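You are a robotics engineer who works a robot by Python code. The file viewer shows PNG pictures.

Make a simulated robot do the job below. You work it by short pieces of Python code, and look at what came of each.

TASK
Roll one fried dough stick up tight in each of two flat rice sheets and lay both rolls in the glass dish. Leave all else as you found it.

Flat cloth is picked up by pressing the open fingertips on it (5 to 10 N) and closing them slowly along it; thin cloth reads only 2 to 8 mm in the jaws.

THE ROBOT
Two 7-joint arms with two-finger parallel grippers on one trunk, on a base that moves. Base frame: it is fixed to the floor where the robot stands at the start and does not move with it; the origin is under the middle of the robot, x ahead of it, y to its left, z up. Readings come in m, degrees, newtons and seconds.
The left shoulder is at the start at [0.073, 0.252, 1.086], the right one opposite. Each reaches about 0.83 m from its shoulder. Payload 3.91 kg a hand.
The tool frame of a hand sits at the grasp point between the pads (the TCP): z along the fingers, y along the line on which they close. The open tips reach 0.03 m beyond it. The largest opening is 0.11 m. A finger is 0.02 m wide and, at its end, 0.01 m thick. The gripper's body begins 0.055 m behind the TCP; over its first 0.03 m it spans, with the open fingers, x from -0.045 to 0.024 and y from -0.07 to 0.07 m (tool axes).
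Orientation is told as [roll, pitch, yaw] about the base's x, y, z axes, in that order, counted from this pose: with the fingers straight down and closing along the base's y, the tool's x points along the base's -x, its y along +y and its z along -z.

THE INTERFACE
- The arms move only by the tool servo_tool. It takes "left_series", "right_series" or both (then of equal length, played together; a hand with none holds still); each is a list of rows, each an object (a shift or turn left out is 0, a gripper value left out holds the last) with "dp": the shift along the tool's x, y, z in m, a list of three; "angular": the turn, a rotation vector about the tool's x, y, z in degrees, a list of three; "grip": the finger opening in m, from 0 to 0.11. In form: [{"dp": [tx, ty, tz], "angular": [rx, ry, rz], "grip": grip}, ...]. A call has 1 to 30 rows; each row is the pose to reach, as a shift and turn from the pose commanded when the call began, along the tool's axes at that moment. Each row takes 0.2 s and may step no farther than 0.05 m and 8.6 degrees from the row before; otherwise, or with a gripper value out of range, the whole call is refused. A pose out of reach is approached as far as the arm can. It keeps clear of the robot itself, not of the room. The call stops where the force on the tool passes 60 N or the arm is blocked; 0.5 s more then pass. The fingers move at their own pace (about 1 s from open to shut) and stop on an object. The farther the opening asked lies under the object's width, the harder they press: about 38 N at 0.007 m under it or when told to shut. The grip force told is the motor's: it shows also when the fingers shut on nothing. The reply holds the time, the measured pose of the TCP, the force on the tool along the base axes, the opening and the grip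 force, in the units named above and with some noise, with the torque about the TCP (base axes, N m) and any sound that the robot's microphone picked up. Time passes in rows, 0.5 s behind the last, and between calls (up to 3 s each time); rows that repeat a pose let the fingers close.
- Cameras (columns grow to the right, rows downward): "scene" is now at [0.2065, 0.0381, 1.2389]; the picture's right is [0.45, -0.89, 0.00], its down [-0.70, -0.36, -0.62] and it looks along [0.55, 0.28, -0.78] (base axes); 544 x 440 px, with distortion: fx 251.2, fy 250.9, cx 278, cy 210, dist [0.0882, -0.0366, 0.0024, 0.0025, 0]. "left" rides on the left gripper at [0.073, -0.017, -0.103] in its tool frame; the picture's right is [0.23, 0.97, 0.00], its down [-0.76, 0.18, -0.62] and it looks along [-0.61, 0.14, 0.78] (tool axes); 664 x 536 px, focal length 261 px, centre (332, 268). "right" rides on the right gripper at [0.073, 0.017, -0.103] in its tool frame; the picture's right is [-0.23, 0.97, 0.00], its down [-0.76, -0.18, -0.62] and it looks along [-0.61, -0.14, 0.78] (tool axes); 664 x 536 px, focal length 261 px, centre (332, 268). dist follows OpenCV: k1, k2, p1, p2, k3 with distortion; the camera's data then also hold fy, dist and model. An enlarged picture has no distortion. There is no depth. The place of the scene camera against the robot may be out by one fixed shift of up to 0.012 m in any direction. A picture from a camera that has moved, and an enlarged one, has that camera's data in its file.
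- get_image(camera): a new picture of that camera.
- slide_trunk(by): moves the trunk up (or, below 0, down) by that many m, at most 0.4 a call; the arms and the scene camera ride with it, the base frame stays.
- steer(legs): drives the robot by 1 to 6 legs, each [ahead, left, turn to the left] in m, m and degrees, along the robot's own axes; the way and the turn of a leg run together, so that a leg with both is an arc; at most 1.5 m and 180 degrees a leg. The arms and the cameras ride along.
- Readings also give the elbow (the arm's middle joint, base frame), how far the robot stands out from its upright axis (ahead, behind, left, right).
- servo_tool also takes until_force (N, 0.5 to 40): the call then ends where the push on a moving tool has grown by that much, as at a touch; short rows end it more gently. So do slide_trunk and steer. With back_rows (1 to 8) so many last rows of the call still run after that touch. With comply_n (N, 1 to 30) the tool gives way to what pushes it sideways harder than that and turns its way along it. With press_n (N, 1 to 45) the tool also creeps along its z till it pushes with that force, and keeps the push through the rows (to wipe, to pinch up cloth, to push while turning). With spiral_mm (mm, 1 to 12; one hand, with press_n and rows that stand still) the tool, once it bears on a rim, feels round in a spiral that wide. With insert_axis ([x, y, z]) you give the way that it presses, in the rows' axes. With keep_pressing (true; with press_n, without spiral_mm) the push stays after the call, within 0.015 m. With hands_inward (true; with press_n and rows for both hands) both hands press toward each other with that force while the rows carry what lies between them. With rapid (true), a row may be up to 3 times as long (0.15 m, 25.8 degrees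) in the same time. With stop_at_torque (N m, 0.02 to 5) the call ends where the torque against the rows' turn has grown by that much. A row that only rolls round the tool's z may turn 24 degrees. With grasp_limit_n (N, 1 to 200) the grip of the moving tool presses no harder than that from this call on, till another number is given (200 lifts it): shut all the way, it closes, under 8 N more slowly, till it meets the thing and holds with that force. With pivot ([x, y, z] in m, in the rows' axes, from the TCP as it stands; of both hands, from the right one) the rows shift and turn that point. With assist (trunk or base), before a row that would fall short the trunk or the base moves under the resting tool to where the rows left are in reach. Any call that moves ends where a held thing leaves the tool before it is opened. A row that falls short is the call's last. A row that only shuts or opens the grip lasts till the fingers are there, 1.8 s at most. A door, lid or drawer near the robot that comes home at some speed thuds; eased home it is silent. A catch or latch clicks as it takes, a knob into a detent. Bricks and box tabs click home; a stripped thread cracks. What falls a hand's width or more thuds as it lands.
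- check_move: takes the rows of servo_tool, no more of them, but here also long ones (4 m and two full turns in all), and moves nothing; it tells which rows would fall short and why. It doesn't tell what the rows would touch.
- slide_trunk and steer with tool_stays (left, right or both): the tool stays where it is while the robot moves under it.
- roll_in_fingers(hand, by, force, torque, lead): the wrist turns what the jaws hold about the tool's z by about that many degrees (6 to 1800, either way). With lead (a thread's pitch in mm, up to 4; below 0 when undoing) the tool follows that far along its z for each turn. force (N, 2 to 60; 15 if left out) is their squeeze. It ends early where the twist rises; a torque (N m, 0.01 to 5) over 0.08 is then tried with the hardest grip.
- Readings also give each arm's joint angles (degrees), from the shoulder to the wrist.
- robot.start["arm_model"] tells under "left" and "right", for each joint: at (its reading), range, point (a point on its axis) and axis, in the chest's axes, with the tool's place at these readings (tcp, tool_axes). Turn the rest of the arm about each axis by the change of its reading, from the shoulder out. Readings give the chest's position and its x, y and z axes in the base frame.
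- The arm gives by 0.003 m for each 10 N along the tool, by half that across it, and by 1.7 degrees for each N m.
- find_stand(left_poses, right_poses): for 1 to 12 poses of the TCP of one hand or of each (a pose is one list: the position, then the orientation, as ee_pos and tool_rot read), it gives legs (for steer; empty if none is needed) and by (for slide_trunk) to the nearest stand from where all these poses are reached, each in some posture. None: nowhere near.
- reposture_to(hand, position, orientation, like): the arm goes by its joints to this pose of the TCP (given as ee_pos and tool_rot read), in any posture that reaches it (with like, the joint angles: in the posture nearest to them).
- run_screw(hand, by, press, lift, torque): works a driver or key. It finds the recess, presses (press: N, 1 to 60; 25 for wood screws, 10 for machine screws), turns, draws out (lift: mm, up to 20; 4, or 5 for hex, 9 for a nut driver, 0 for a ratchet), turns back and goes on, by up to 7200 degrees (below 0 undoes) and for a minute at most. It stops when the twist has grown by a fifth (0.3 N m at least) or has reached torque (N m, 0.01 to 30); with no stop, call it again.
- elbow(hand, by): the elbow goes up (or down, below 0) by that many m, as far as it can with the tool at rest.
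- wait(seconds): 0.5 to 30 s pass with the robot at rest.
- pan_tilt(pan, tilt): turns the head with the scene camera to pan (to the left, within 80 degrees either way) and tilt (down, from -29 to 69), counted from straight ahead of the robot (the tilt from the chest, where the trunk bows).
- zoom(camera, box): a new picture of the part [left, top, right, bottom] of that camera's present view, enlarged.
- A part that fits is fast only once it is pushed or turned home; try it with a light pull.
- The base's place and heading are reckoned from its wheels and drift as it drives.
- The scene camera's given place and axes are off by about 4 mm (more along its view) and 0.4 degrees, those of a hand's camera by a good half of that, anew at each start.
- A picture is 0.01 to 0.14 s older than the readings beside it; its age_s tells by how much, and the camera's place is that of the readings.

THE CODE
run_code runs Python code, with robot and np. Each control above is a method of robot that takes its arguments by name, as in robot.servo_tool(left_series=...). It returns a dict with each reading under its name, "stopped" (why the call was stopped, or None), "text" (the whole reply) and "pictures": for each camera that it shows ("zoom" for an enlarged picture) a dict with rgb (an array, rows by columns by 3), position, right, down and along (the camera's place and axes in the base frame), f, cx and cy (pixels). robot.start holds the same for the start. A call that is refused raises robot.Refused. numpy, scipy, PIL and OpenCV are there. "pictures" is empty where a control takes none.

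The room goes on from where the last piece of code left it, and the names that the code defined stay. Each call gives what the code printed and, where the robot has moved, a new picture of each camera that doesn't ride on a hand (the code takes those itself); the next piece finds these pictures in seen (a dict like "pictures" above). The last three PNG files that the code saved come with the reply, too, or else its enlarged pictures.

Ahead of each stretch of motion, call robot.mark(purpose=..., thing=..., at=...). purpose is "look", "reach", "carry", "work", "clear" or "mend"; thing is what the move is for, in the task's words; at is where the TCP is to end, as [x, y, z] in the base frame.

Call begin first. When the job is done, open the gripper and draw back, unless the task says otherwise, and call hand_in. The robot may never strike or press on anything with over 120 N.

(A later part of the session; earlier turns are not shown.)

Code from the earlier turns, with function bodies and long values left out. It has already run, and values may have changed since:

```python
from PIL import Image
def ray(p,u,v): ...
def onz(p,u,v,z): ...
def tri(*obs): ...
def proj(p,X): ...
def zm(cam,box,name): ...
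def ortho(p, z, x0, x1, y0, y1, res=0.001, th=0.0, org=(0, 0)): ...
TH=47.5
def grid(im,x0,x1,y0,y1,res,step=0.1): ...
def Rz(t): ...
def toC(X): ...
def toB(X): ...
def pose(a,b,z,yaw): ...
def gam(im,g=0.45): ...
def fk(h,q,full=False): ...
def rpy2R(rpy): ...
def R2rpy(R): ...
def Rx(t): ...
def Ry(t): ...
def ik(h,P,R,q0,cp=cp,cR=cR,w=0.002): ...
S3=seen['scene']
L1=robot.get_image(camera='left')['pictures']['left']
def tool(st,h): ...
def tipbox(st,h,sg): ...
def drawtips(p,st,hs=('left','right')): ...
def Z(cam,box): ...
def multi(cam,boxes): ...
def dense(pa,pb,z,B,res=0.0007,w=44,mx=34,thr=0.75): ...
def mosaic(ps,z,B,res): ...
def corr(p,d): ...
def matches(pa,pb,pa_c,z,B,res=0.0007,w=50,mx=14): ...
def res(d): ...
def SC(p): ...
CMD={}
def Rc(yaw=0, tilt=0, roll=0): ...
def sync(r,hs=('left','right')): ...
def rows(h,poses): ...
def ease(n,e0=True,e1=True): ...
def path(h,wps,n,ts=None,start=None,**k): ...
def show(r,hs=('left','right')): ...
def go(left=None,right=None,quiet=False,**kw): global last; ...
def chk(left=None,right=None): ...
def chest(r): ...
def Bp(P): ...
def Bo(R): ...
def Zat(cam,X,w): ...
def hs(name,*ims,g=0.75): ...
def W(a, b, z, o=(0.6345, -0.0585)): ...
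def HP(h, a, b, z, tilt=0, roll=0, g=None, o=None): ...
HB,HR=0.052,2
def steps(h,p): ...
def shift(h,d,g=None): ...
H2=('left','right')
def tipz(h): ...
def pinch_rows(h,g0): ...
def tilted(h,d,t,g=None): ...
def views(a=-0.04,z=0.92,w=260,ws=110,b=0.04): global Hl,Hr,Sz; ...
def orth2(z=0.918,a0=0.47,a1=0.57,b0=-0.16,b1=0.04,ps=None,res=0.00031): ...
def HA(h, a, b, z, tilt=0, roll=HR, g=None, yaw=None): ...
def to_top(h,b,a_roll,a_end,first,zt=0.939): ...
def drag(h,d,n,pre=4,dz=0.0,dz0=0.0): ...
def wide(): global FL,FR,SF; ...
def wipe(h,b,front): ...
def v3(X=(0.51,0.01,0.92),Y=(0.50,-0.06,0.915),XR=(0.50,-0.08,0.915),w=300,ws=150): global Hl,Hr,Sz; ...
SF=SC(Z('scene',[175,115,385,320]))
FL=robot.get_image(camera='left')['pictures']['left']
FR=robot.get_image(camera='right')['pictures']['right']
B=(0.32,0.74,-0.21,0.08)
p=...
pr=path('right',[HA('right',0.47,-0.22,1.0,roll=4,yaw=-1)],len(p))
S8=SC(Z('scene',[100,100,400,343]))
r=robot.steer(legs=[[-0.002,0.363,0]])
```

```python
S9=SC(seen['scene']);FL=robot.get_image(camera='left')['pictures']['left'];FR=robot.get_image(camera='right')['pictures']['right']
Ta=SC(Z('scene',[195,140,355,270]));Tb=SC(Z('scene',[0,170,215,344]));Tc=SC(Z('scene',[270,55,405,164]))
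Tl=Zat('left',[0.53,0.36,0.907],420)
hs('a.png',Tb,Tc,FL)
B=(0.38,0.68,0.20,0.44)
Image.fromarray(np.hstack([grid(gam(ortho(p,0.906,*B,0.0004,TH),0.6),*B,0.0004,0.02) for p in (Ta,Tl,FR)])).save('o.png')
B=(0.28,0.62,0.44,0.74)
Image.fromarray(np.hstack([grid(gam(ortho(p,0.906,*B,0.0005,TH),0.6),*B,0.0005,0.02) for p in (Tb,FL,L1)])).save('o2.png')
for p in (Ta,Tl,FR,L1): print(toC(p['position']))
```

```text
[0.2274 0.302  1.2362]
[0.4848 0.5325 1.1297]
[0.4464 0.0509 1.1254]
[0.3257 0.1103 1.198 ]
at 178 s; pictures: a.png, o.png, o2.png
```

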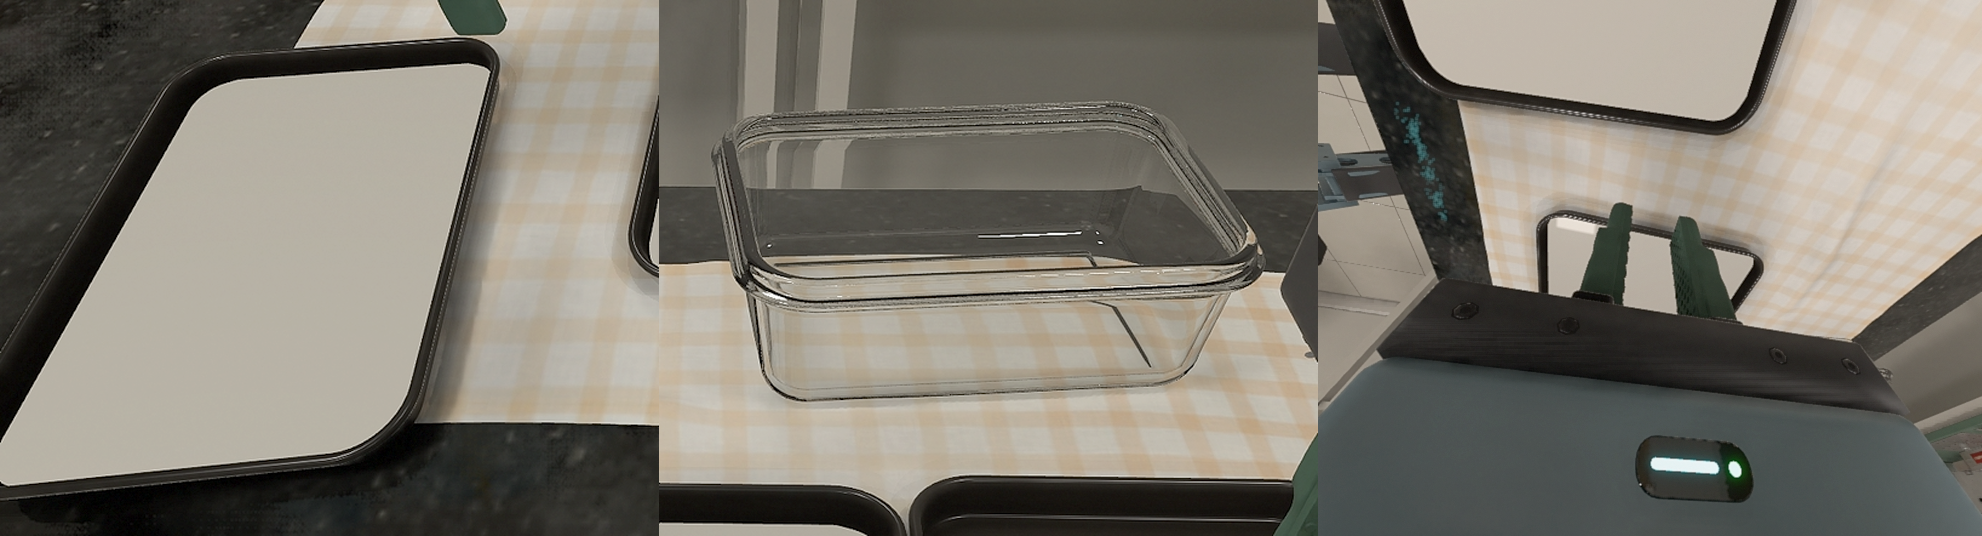

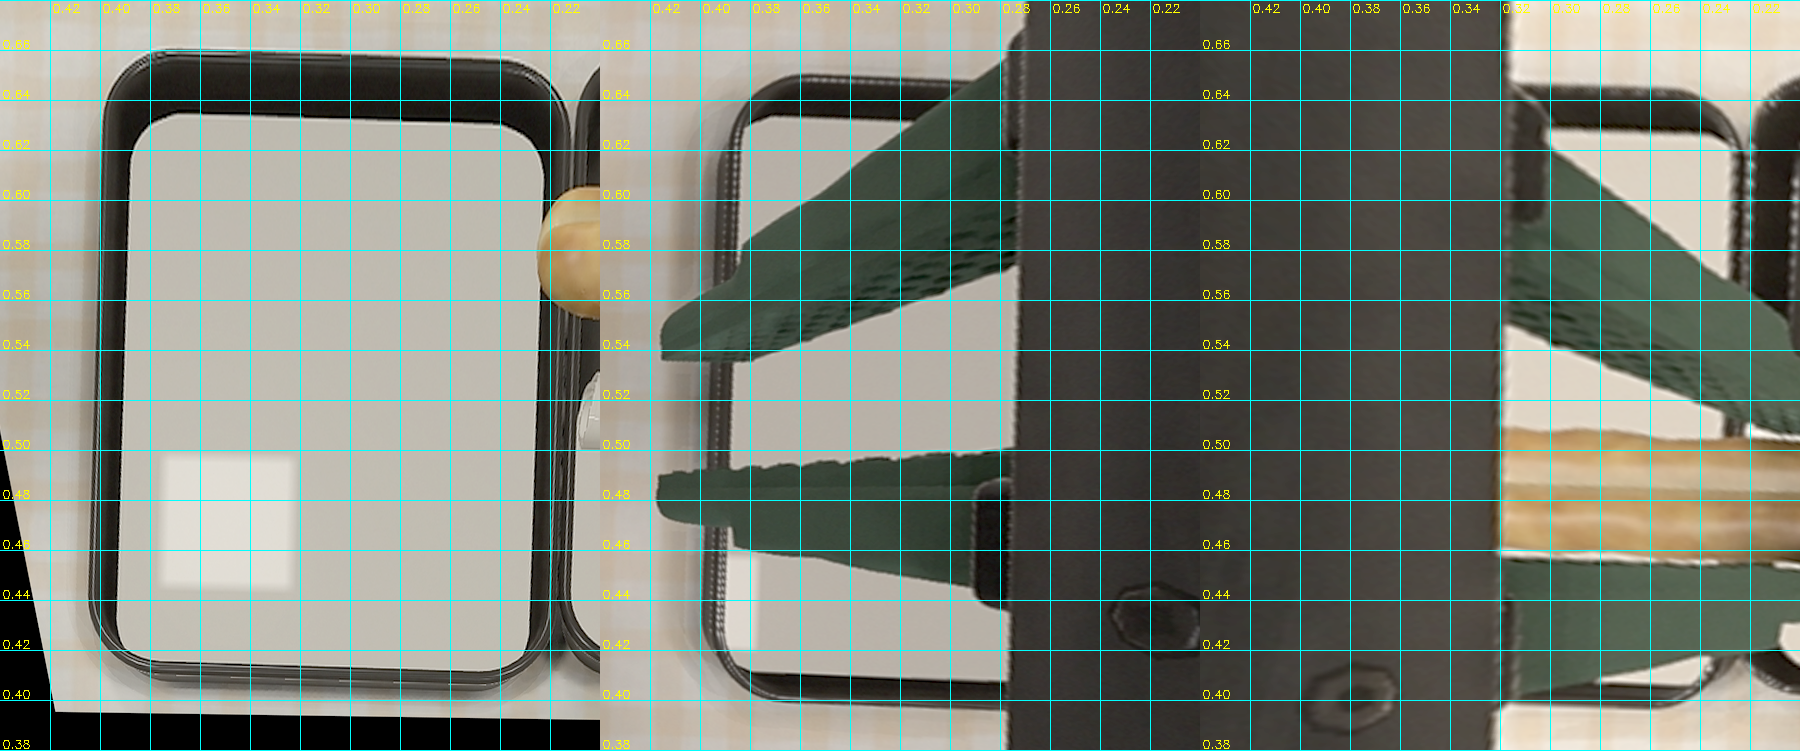

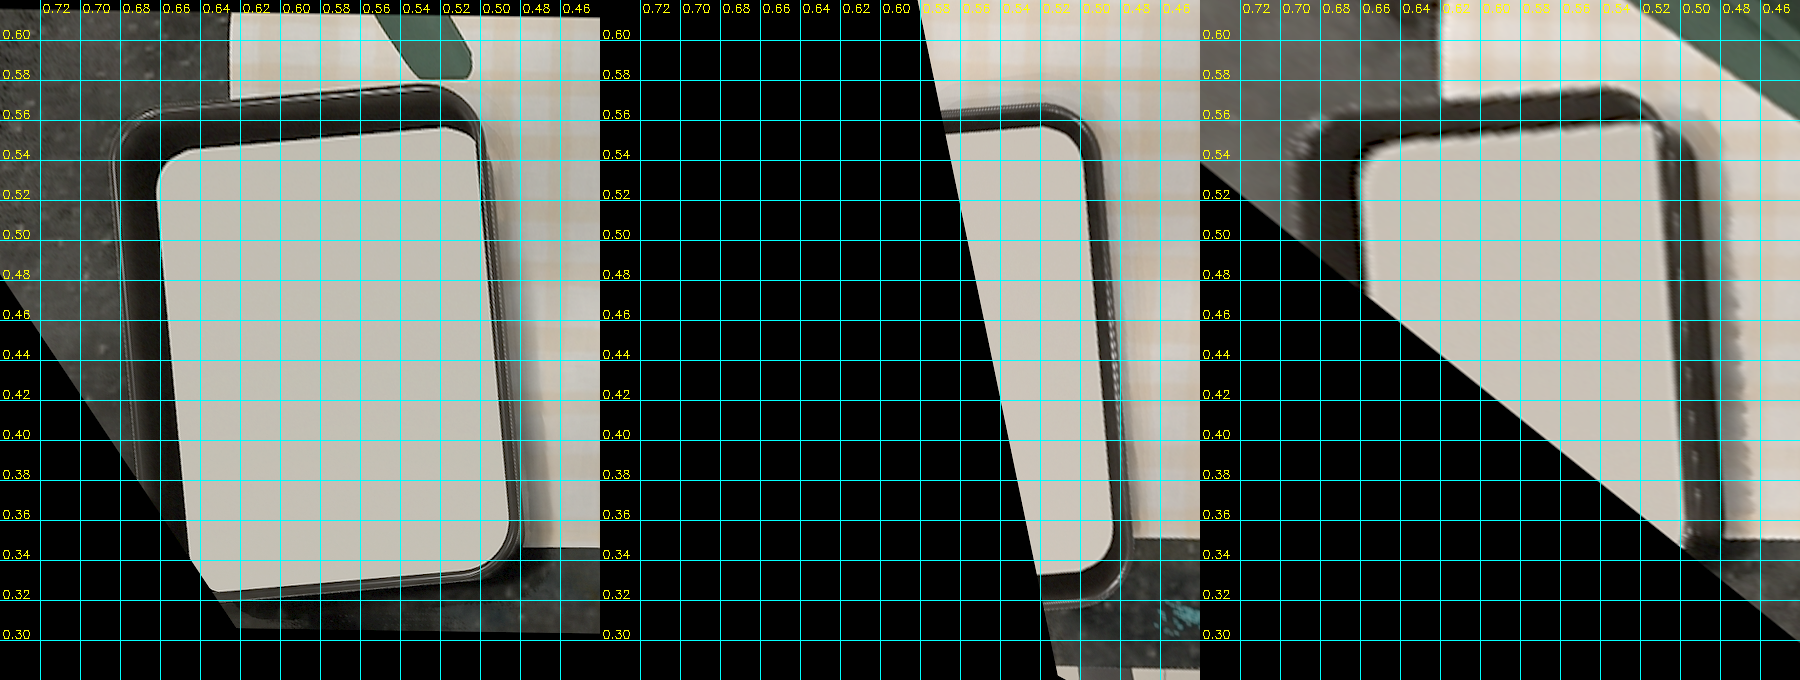

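```python
YAW=-1.8;ORG=(0.6315,0.3045)
def W(a,b,z,o=None):
    o=o or ORG
    return Rz(YAW)@np.array([a,b,z])+np.array([o[0],o[1],0])
def HS(h,a,b,z,tilt=0,roll=HR,g=None):   # a from the sheet's far edge, b from its middle (signed)
    X=W(a,b,z);return HA(h,X[0],X[1],z,tilt,roll,g)
robot.mark(purpose='carry',thing='fried dough stick onto the flat rice sheet',at=Bp(HS('right',-0.098,-0.04,0.911,roll=4)[0]))
r=go(right=path('right',[HA('right',0.515,0.235,0.975,roll=4),HS('right',-0.098,-0.04,0.94,roll=4),HS('right',-0.098,-0.04,0.919,roll=4)],12))
Sz=Zat('scene',W(-0.098,0,0.92),100);Hr=Zat('right',W(-0.098,-0.02,0.92),260);Hl=Zat('left',W(-0.098,0.02,0.92),200)
orth2(z=0.926,a0=0.49,a1=0.58,b0=0.21,b1=0.41)
hs('a.png',Sz,Hr,Hl)
print([toC(p['position']) for p in (Hl,Hr,Sz)])
```

```text
t 180.3 stopped: None ["right joints allow a turn about the tool's z of: [190.0, -150.0]"]
  right P [0.533  0.2671 0.9499] tip [0.5332 0.2691 0.92  ] z [ 0.0056  0.0679 -0.9977] F [-0.5 -0.   0. ] T [-0.01  0.01 -0.01] gap 0.0301 3.6 q [125.  18. -87.  87.  95. -91. -19.]
[array([0.4849, 0.5327, 1.1299]), array([0.514 , 0.1881, 1.0466]), array([0.2282, 0.3019, 1.2334])]
at 180 s; pictures: scene, o.png, a.png
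```

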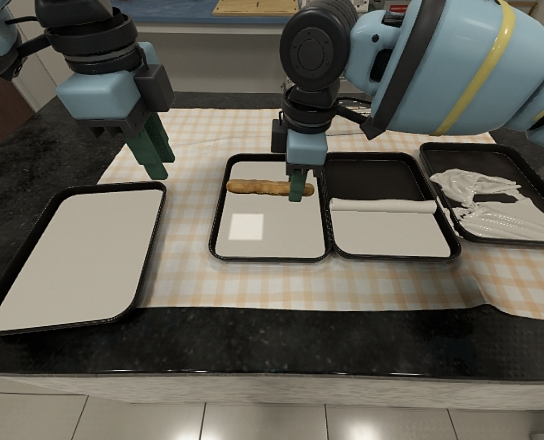

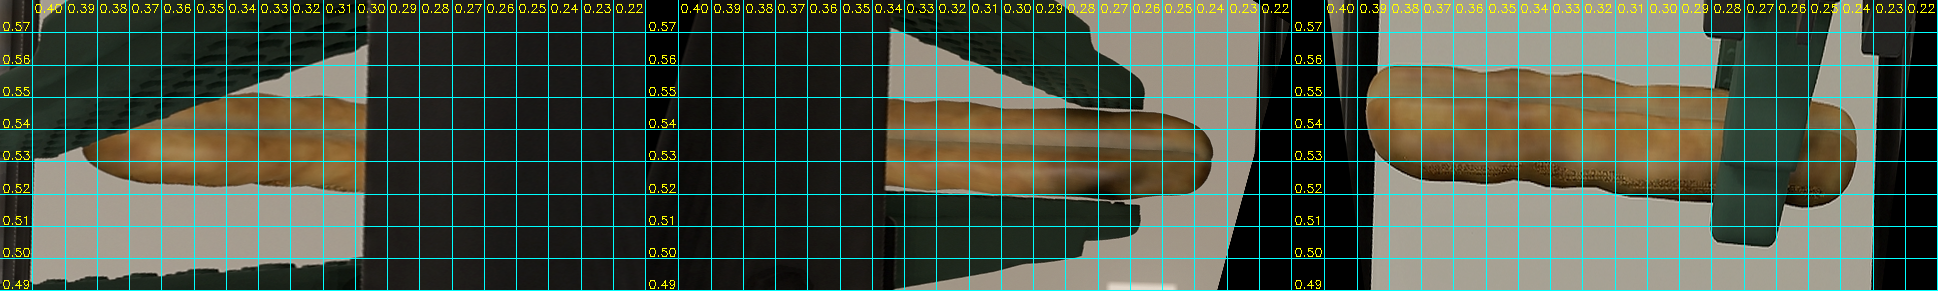

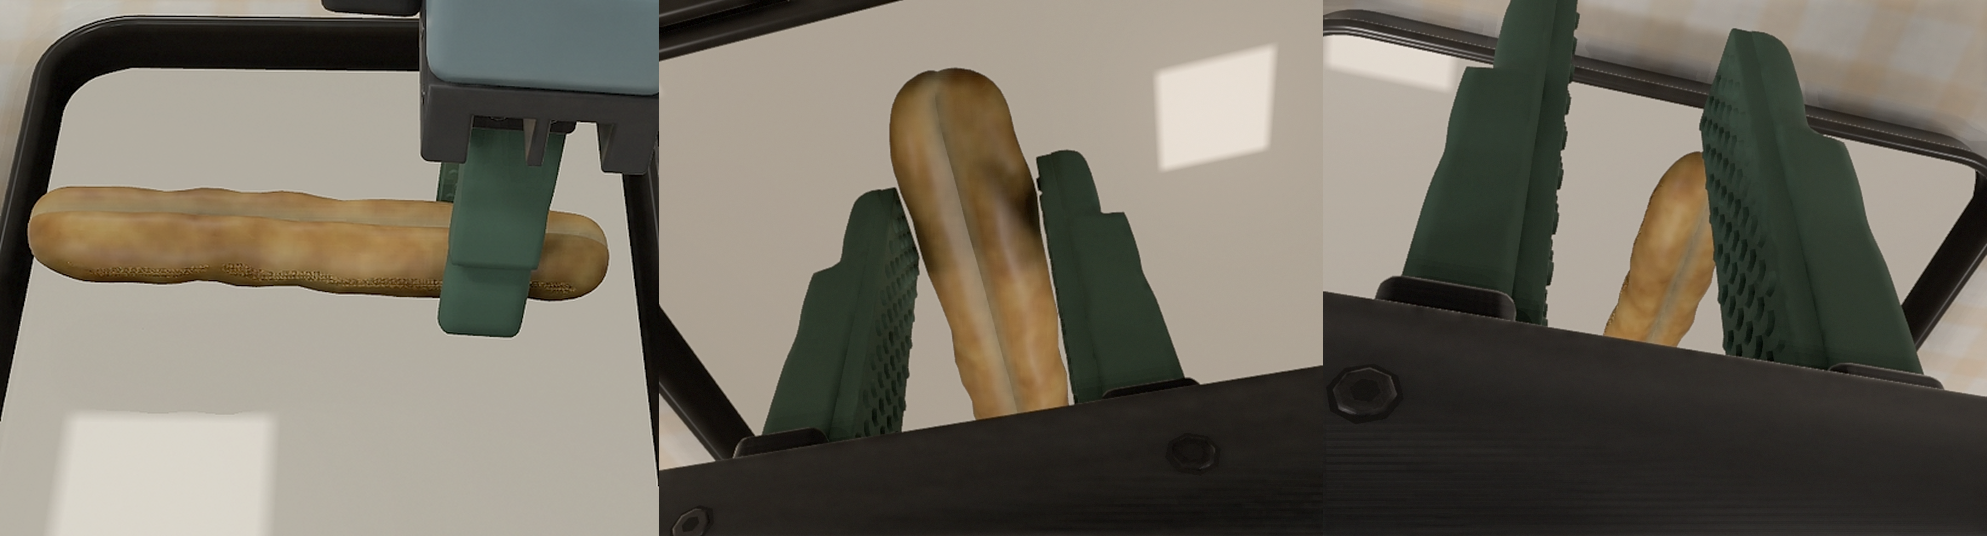

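```python
p=[HS('right',-0.098,b,z,roll=ro) for b,z,ro in ((-0.041,0.917,3.3),(-0.042,0.9145,2.6),(-0.0425,0.9125,2.1),(-0.0425,0.9115,2),(-0.0425,0.9112,2),(-0.0425,0.9112,2))]
r=go(right=p,until_force=2.5)
robot.mark(purpose='clear',thing='fried dough stick',at=Bp(shift('right',[0,0,0.035])[0]))
if abs(r['right_wrist_force'][2])<2.0:
    r=go(right=[shift('right',[0,0,0],0.044)]*2+path('right',[shift('right',[0.002,-0.003,0.032])],4))
Sz=Zat('scene',W(-0.098,0,0.92),130);Hr=Zat('right',W(-0.098,0.0,0.92),330);Hl=Zat('left',W(-0.098,0.02,0.92),200)
orth2(z=0.917,a0=0.49,a1=0.58,b0=0.21,b1=0.41)
hs('a.png',Sz,Hr,Hl)
```

```text
t 181.7 stopped: None ["right joints allow a turn about the tool's z of: [190.0, -150.0]"]
  right P [0.532  0.2643 0.9432] tip [0.5322 0.2654 0.9132] z [ 0.0064  0.0365 -0.9993] F [-0.6  0.7  0.8] T [-0.03  0.02  0.02] gap 0.0301 3.0 q [125.  18. -88.  87.  94. -92. -19.]
t 183.6 stopped: None ["right joints allow a turn about the tool's z of: [190.0, -150.0]"]
  right P [0.5359 0.2625 0.9741] tip [0.536  0.2636 0.9441] z [ 0.0064  0.0365 -0.9993] F [-0.3  0.2  0.2] T [-0.01  0.01  0.02] gap 0.0439 0.1 q [127.  18. -85.  86.  96. -95. -20.]
at 184 s; pictures: scene, o.png, a.png
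```

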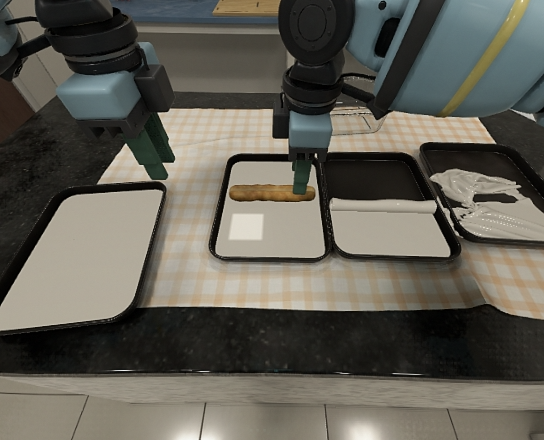

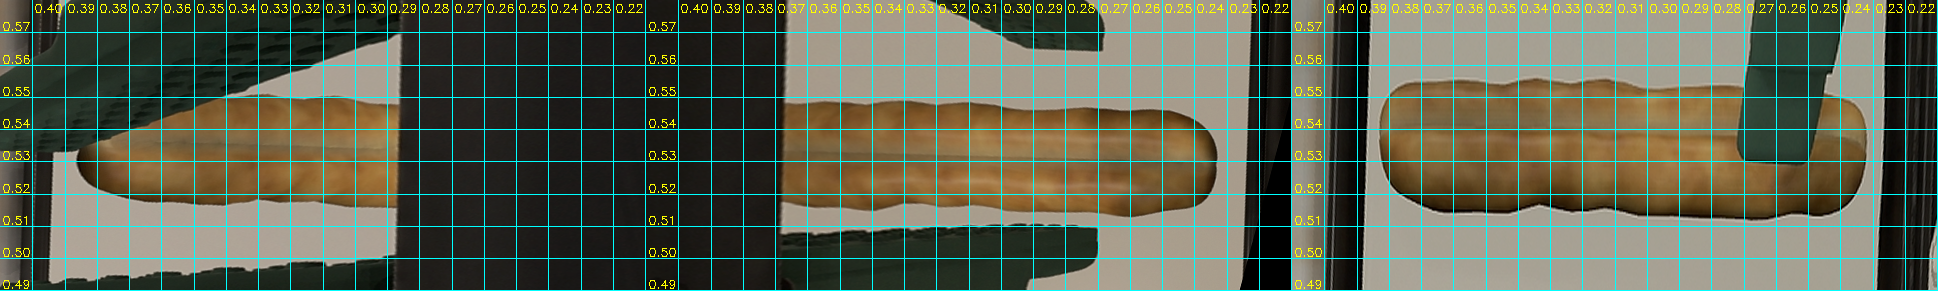

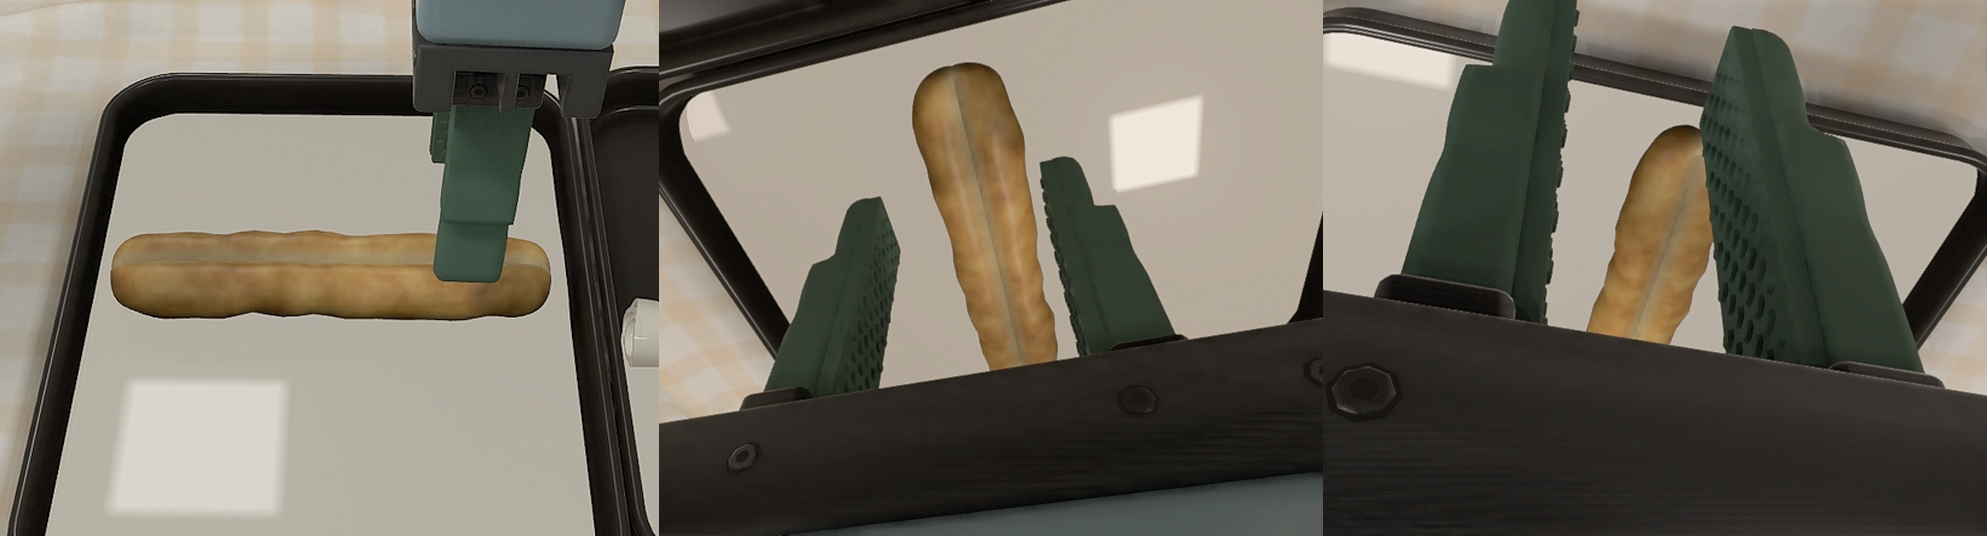

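```python
HB=0.052
robot.mark(purpose='reach',thing='far edge of the rice sheet',at=Bp(HS('right',-0.024,-HB,0.906)[0]))
pl=path('left',[HS('left',-0.045,HB+0.03,0.962,g=0.029),HS('left',-0.025,HB,0.929,g=0.029)],12)
pr=path('right',[HS('right',-0.045,-HB+0.002,0.947,g=0.032),HS('right',-0.025,-HB,0.929,g=0.029)],12)
r=go(left=pl,right=pr,grasp_limit_n=200)
def edgeview(a,z=0.906,da=0.05):
    global Hl,Hr
    Hl=Zat('left',W(a,0.05,0.91),260);Hr=Zat('right',W(a,-0.05,0.91),260);c=W(a,0,0)
    B=(c[0]-da,c[0]+da,c[1]-0.10,c[1]+0.10)
    Image.fromarray(np.hstack([grid(gam(ortho(p,z,*B,0.00021,TH),0.5),*B,0.00021,0.01) for p in (Hl,Hr)])).save('o.png')
    print(toC(Hl['position']),toC(Hr['position']))
edgeview(-0.015)
```

```text
t 186.5 stopped: None ["left joints allow a turn about the tool's z of: [130.0, -210.0]", "right joints allow a turn about the tool's z of: [210.0, -130.0]"]
  left P [0.6086 0.3579 0.9603] tip [0.6085 0.3568 0.9303] z [-0.0048 -0.0365 -0.9993] F [-0.3  0.6 -0.7] T [-0.05  0.01 -0.02] gap 0.0284 0.0 q [123.  10. -83.  63.  91. -96. -38.]
  right P [0.6046 0.252  0.9597] tip [0.6045 0.253  0.9297] z [-0.0025  0.035  -0.9994] F [-0.2 -0.5 -0.1] T [-0.01 -0.01  0.04] gap 0.0294 0.1 q [124.  12. -86.  66.  93. -94. -34.]
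[0.5959 0.4342 1.0597] [0.5851 0.1763 1.0597]
at 186 s; pictures: scene, o.png
```

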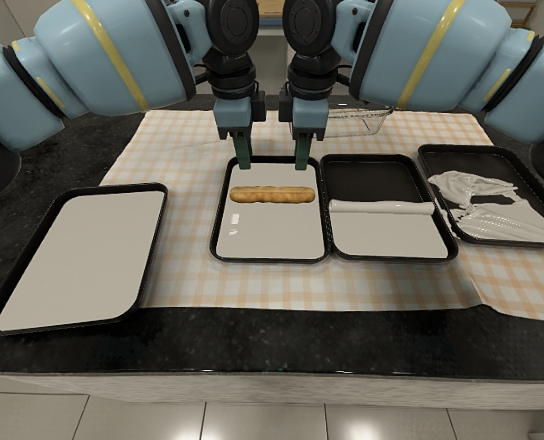

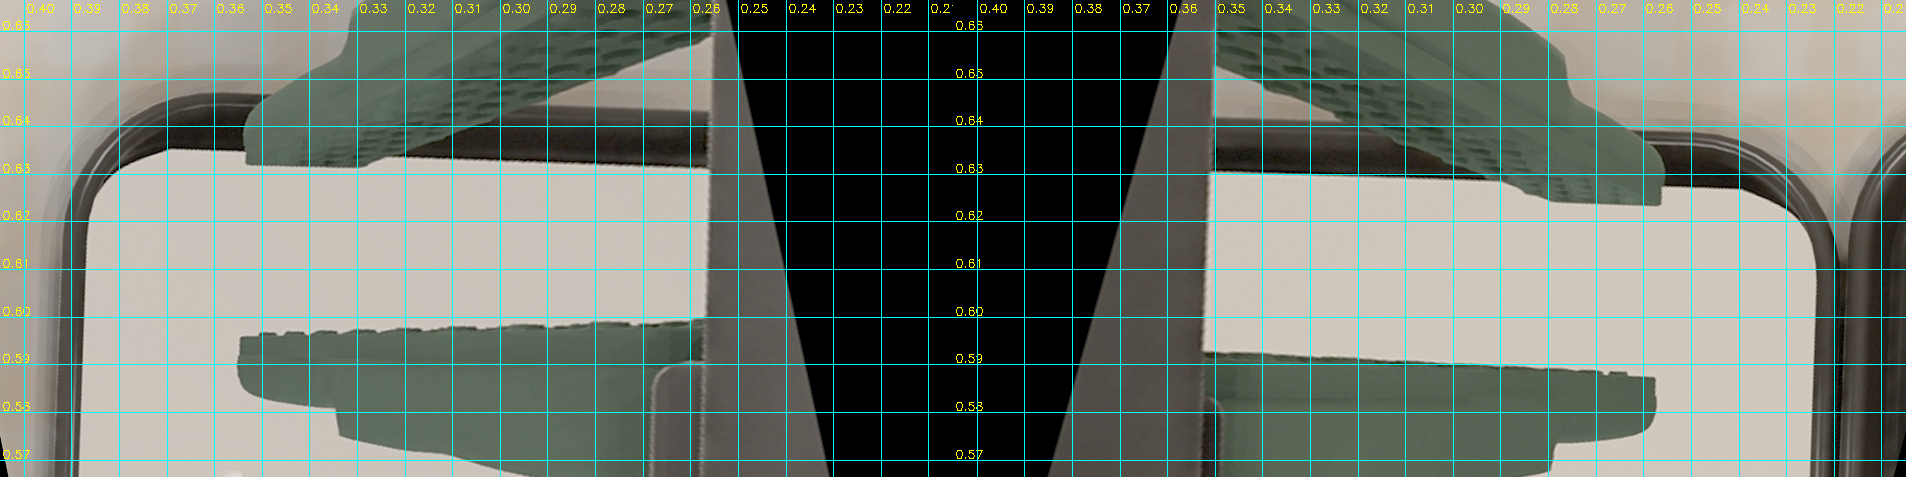

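```python
views(a=-0.06,z=0.91,w=420,ws=170)
orth2(z=0.906,a0=0.38,a1=0.67,b0=0.19,b1=0.43,res=0.0004)
```

```text
at 186 s; pictures: a.png, b.png, o.png
```

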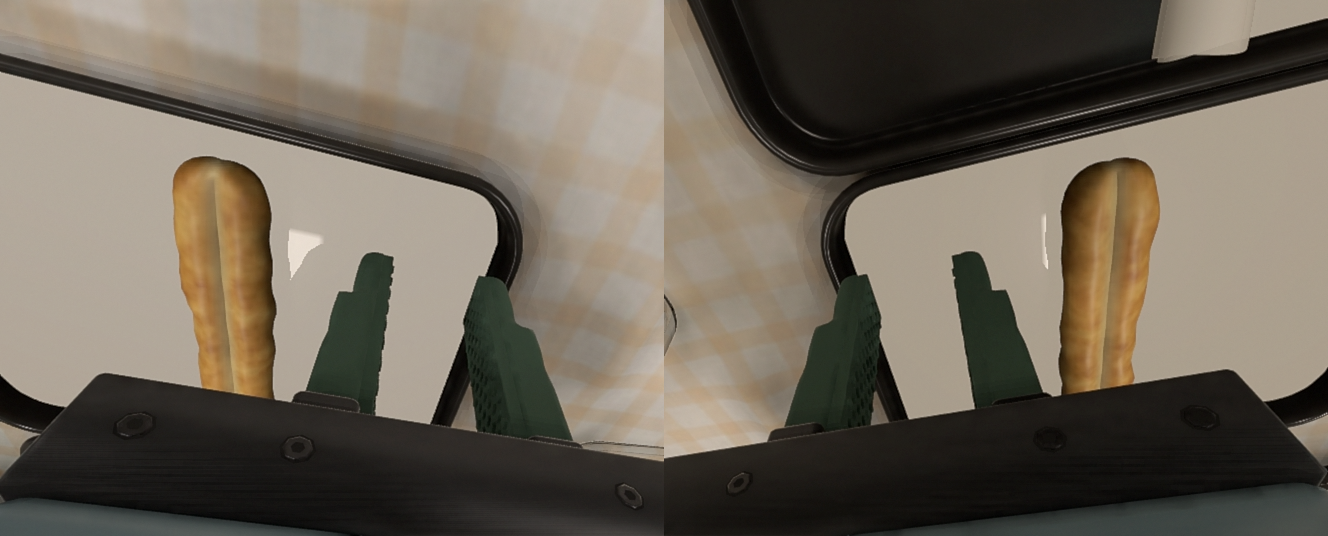

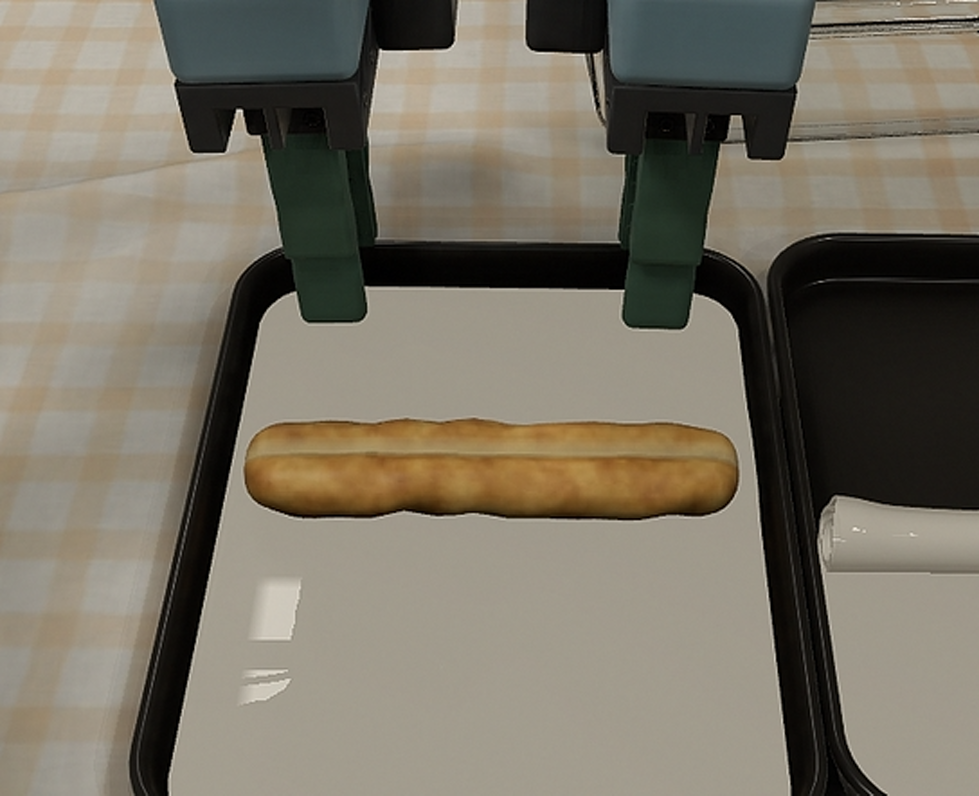

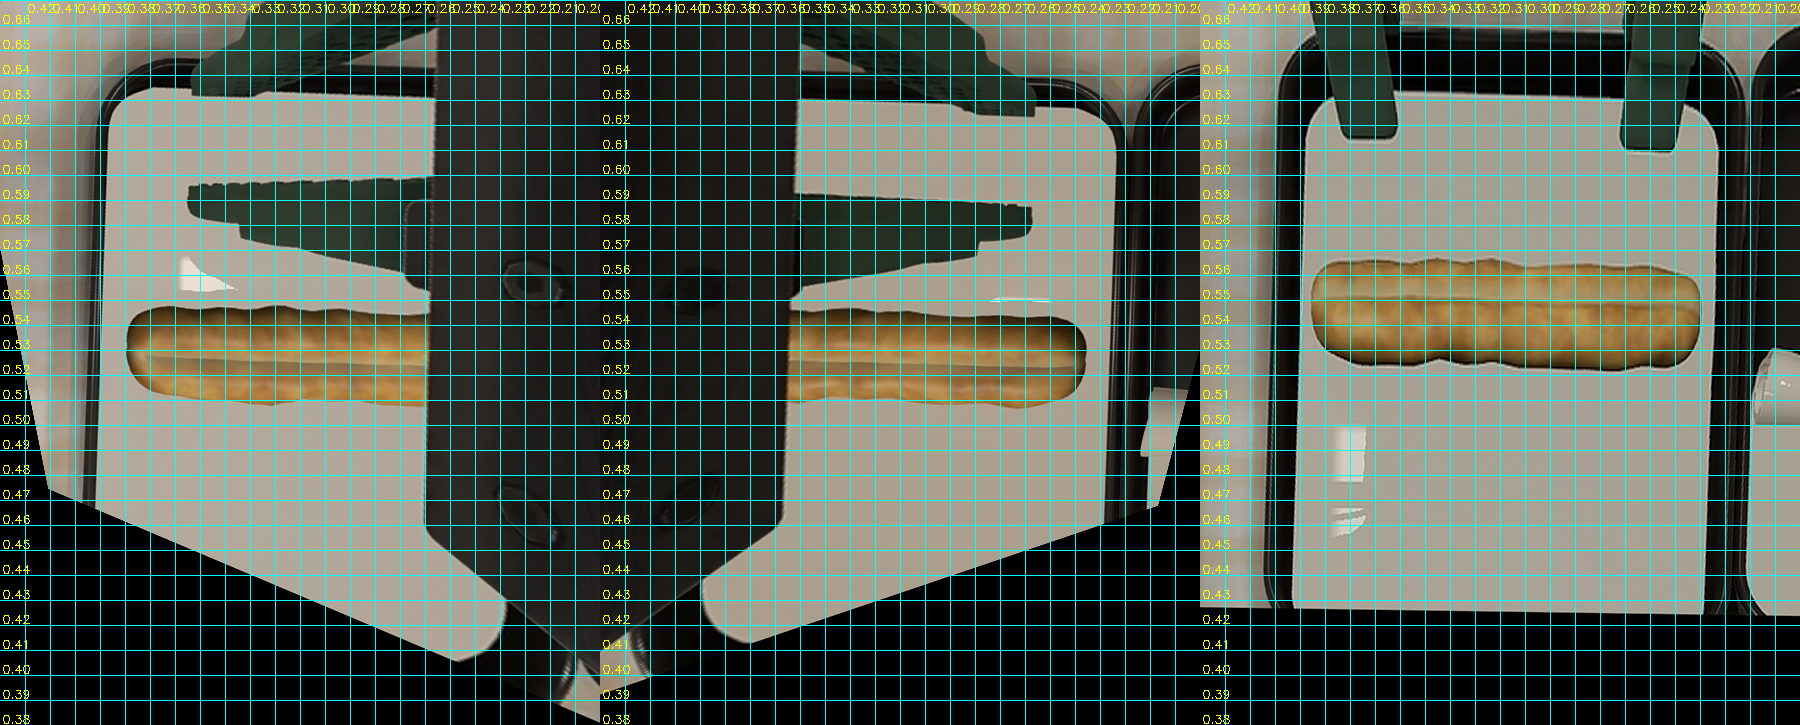

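```python
robot.mark(purpose="reach",thing="far edge of the rice sheet",at=Bp(CMD['right'][0]+np.array([-0.001,0,-0.024])))
L=path('left',[shift('left',(-0.0005,0,-0.018))],4);Rr=path('right',[shift('right',(-0.0012,0,-0.018))],4)
r=go(left=L,right=Rr,quiet=True)
L=[shift('left',(0,0,-0.002*i)) for i in range(1,5)];Rr=[shift('right',(0,0,-0.002*i)) for i in range(1,5)]
r=go(left=L,right=Rr,until_force=3)
edgeview(-0.02)
views(a=-0.025,z=0.91,w=200,ws=110)
```

```text
t 189.0 stopped: stopped in row 4 (left hand): the force on the tool changed by as much as was asked; the commanded pose now lies on the row's line, as far along as the tool got ["left joints allow a turn about the tool's z of: [130.0, -210.0]", "right joints allow a turn about the tool's z of: [200.0, -130.0]", "stopped in row 4 (left hand): the force on the tool changed by as much as was asked; the commanded pose now lies on the row's line, as far along as the tool got"]
  left P [0.6071 0.3572 0.9357] tip [0.6069 0.356  0.9057] z [-0.0048 -0.0383 -0.9993] F [-0.2 -0.5  1.4] T [-0.03  0.03  0.01] gap 0.0284 0.0 q [122.  11. -86.  65.  91. -93. -38.]
  right P [0.6026 0.2521 0.936 ] tip [0.6026 0.2531 0.906 ] z [-0.0025  0.0332 -0.9994] F [ 1.  -0.2 -0.3] T [-0.03  0.   -0.04] gap 0.0294 0.1 q [124.  12. -89.  67.  93. -92. -34.]
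[0.5949 0.4351 1.0356] [0.5843 0.1752 1.0363]
at 189 s; pictures: scene, o.png, a.png, b.png
```

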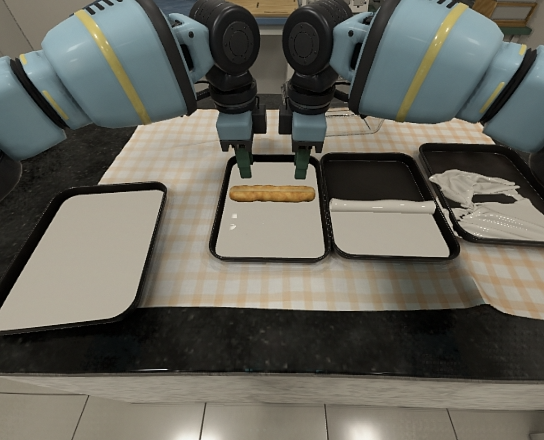

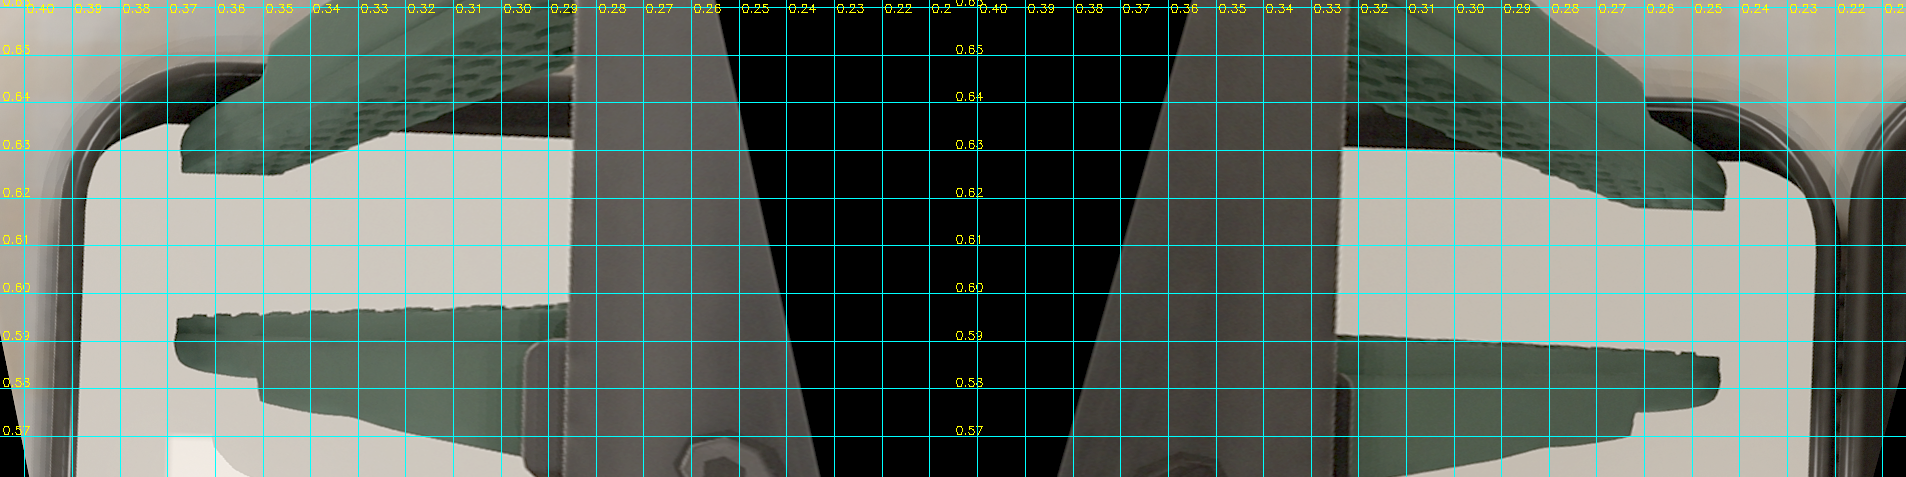

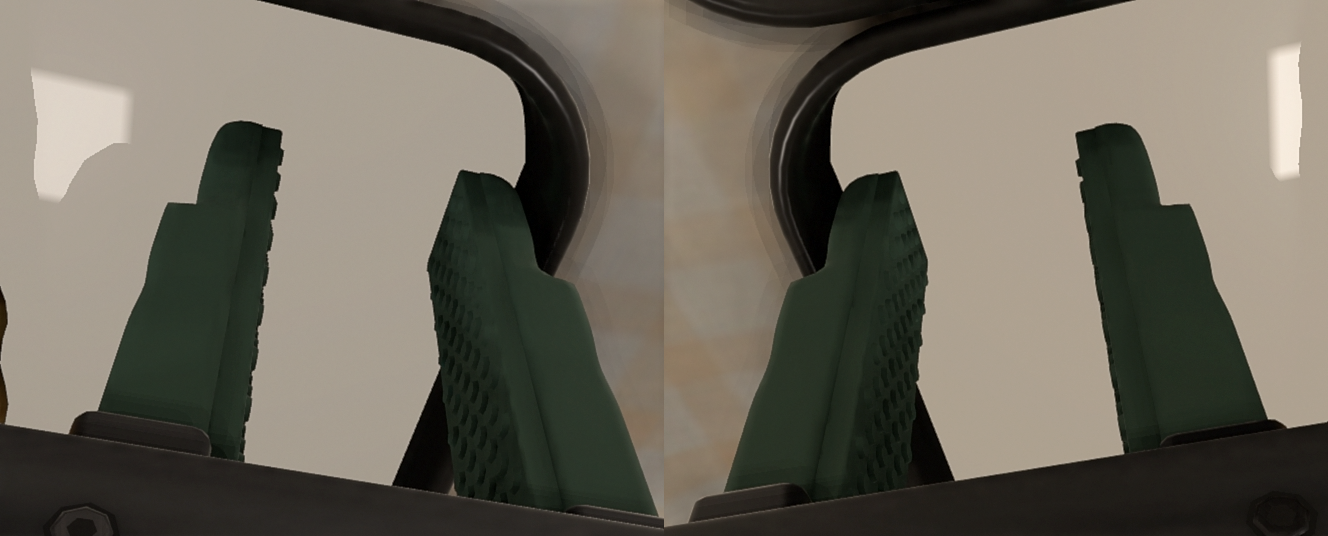

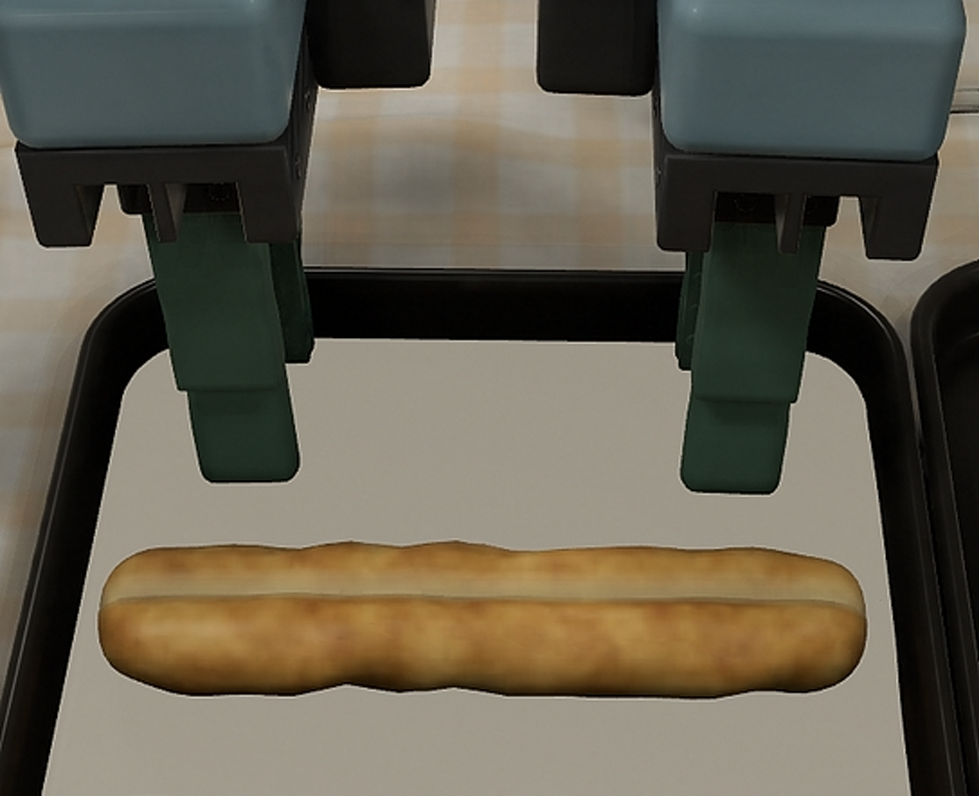

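```python
def pinch_rows(h,g0,still=5,dirn=-1,step=0.004,frac=0.5,tail=3):
    P,R,_=CMD[h];u=Rz(YAW)@np.array([1.,0,0]);out=[(P,R,None)]*still;g=g0
    while g>1e-6:
        g=max(0,g-step)
        if g<0.003: g=0
        out.append((P+dirn*u*frac*(g0-max(g,0.003)),R,g))
    return out+[out[-1]]*tail
robot.mark(purpose="work",thing="far edge of the rice sheet",at=Bp(CMD['right'][0]+np.array([-0.013,0,0])))
L=pinch_rows('left',0.029);Rr=pinch_rows('right',0.029)
r=go(left=L,right=Rr,press_n=7,grasp_limit_n=15)
views(a=-0.035,z=0.91,w=200,ws=110)
```

```text
t 192.4 stopped: None ["left joints allow a turn about the tool's z of: [130.0, -200.0]", "right joints allow a turn about the tool's z of: [200.0, -140.0]"]
  left P [0.5958 0.3575 0.9358] tip [0.5957 0.3566 0.9058] z [-0.0011 -0.0314 -0.9995] F [ 1.2 -0.1  7.4] T [ 0.08 -0.02 -0.05] gap 0.0 8.3 q [122.  13. -85.  69.  90. -93. -35.]
  right P [0.591  0.2536 0.935 ] tip [0.5912 0.2549 0.905 ] z [ 0.0065  0.0417 -0.9991] F [ 1.3 -0.4  7.6] T [-0.06 -0.04  0.01] gap 0.0031 17.0 q [124.  14. -88.  72.  93. -91. -31.]
at 192 s; pictures: scene, a.png, b.png
```

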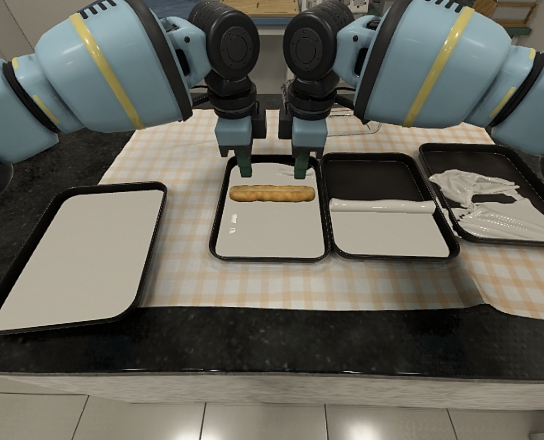

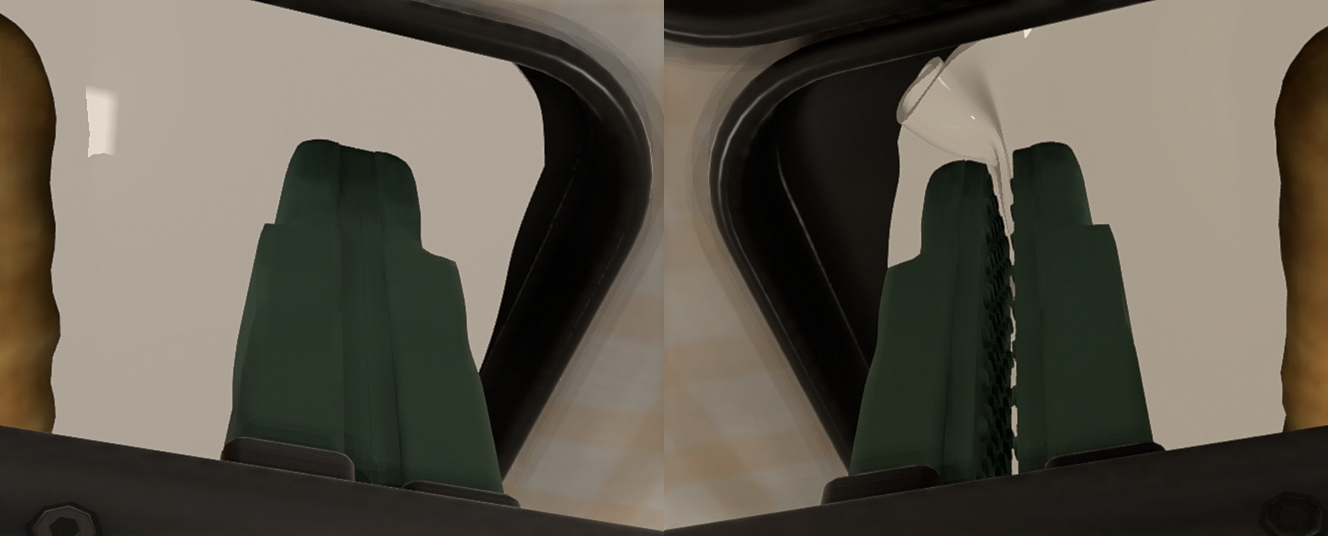

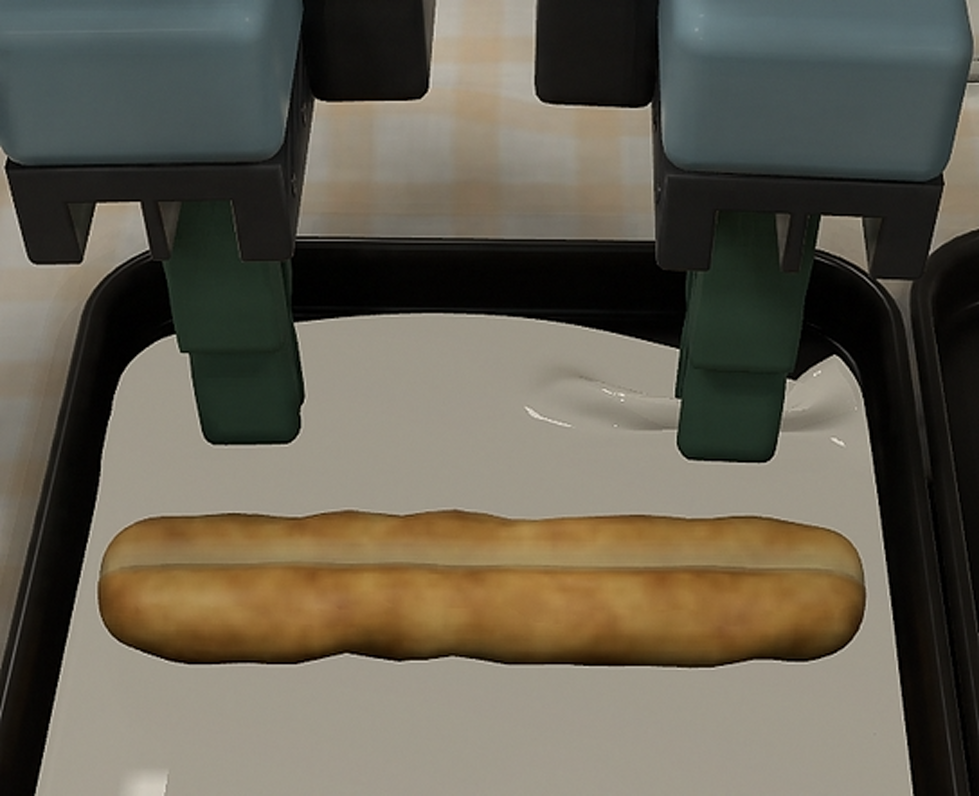

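```python
for h in H2: CMD[h]=(CMD[h][0]-np.array([0,0,0.0022]),CMD[h][1],CMD[h][2])
robot.mark(purpose="mend",thing="far edge of the rice sheet",at=Bp(HA('left',0.606,0.3568,0.922)[0]))
n=8
L=path('left',[HA('left',0.596,0.3568,0.914,g=0.0),HA('left',0.606,0.3568,0.924,g=0.0)],n)
L=[(P,R,None if i<3 else 0.031) for i,(P,R,g) in enumerate(L)]
Rr=path('right',[HA('right',0.590,0.2545,0.92),HA('right',0.578,0.2545,0.942)],n)
print(steps('left',L),steps('right',Rr))
r=go(left=L,right=Rr)
views(a=-0.035,z=0.915,w=240,ws=110)
```

```text
(np.float64(0.00453103630224594), np.float64(0.11863201641241497)) (np.float64(0.007322801195216156), np.float64(0.21658669717134849))
t 194.4 stopped: None ["left joints allow a turn about the tool's z of: [130.0, -210.0]", "right joints allow a turn about the tool's z of: [150.0, -140.0]"]
  left P [0.6049 0.3588 0.9527] tip [0.6048 0.3577 0.9227] z [-0.0046 -0.0383 -0.9993] F [-1.  -1.2 -0.4] T [ 0.01 -0.02  0.01] gap 0.031 0.1 q [123.  11. -84.  65.  91. -95. -37.]
  right P [0.5772 0.2539 0.9707] tip [0.577  0.2549 0.9407] z [-0.0042  0.0316 -0.9995] F [-0.1  0.3 -0.6] T [0.   0.01 0.01] gap 0.0031 16.8 q [126.  15. -86.  74.  95. -95. -29.]
at 194 s; pictures: scene, a.png, b.png
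```

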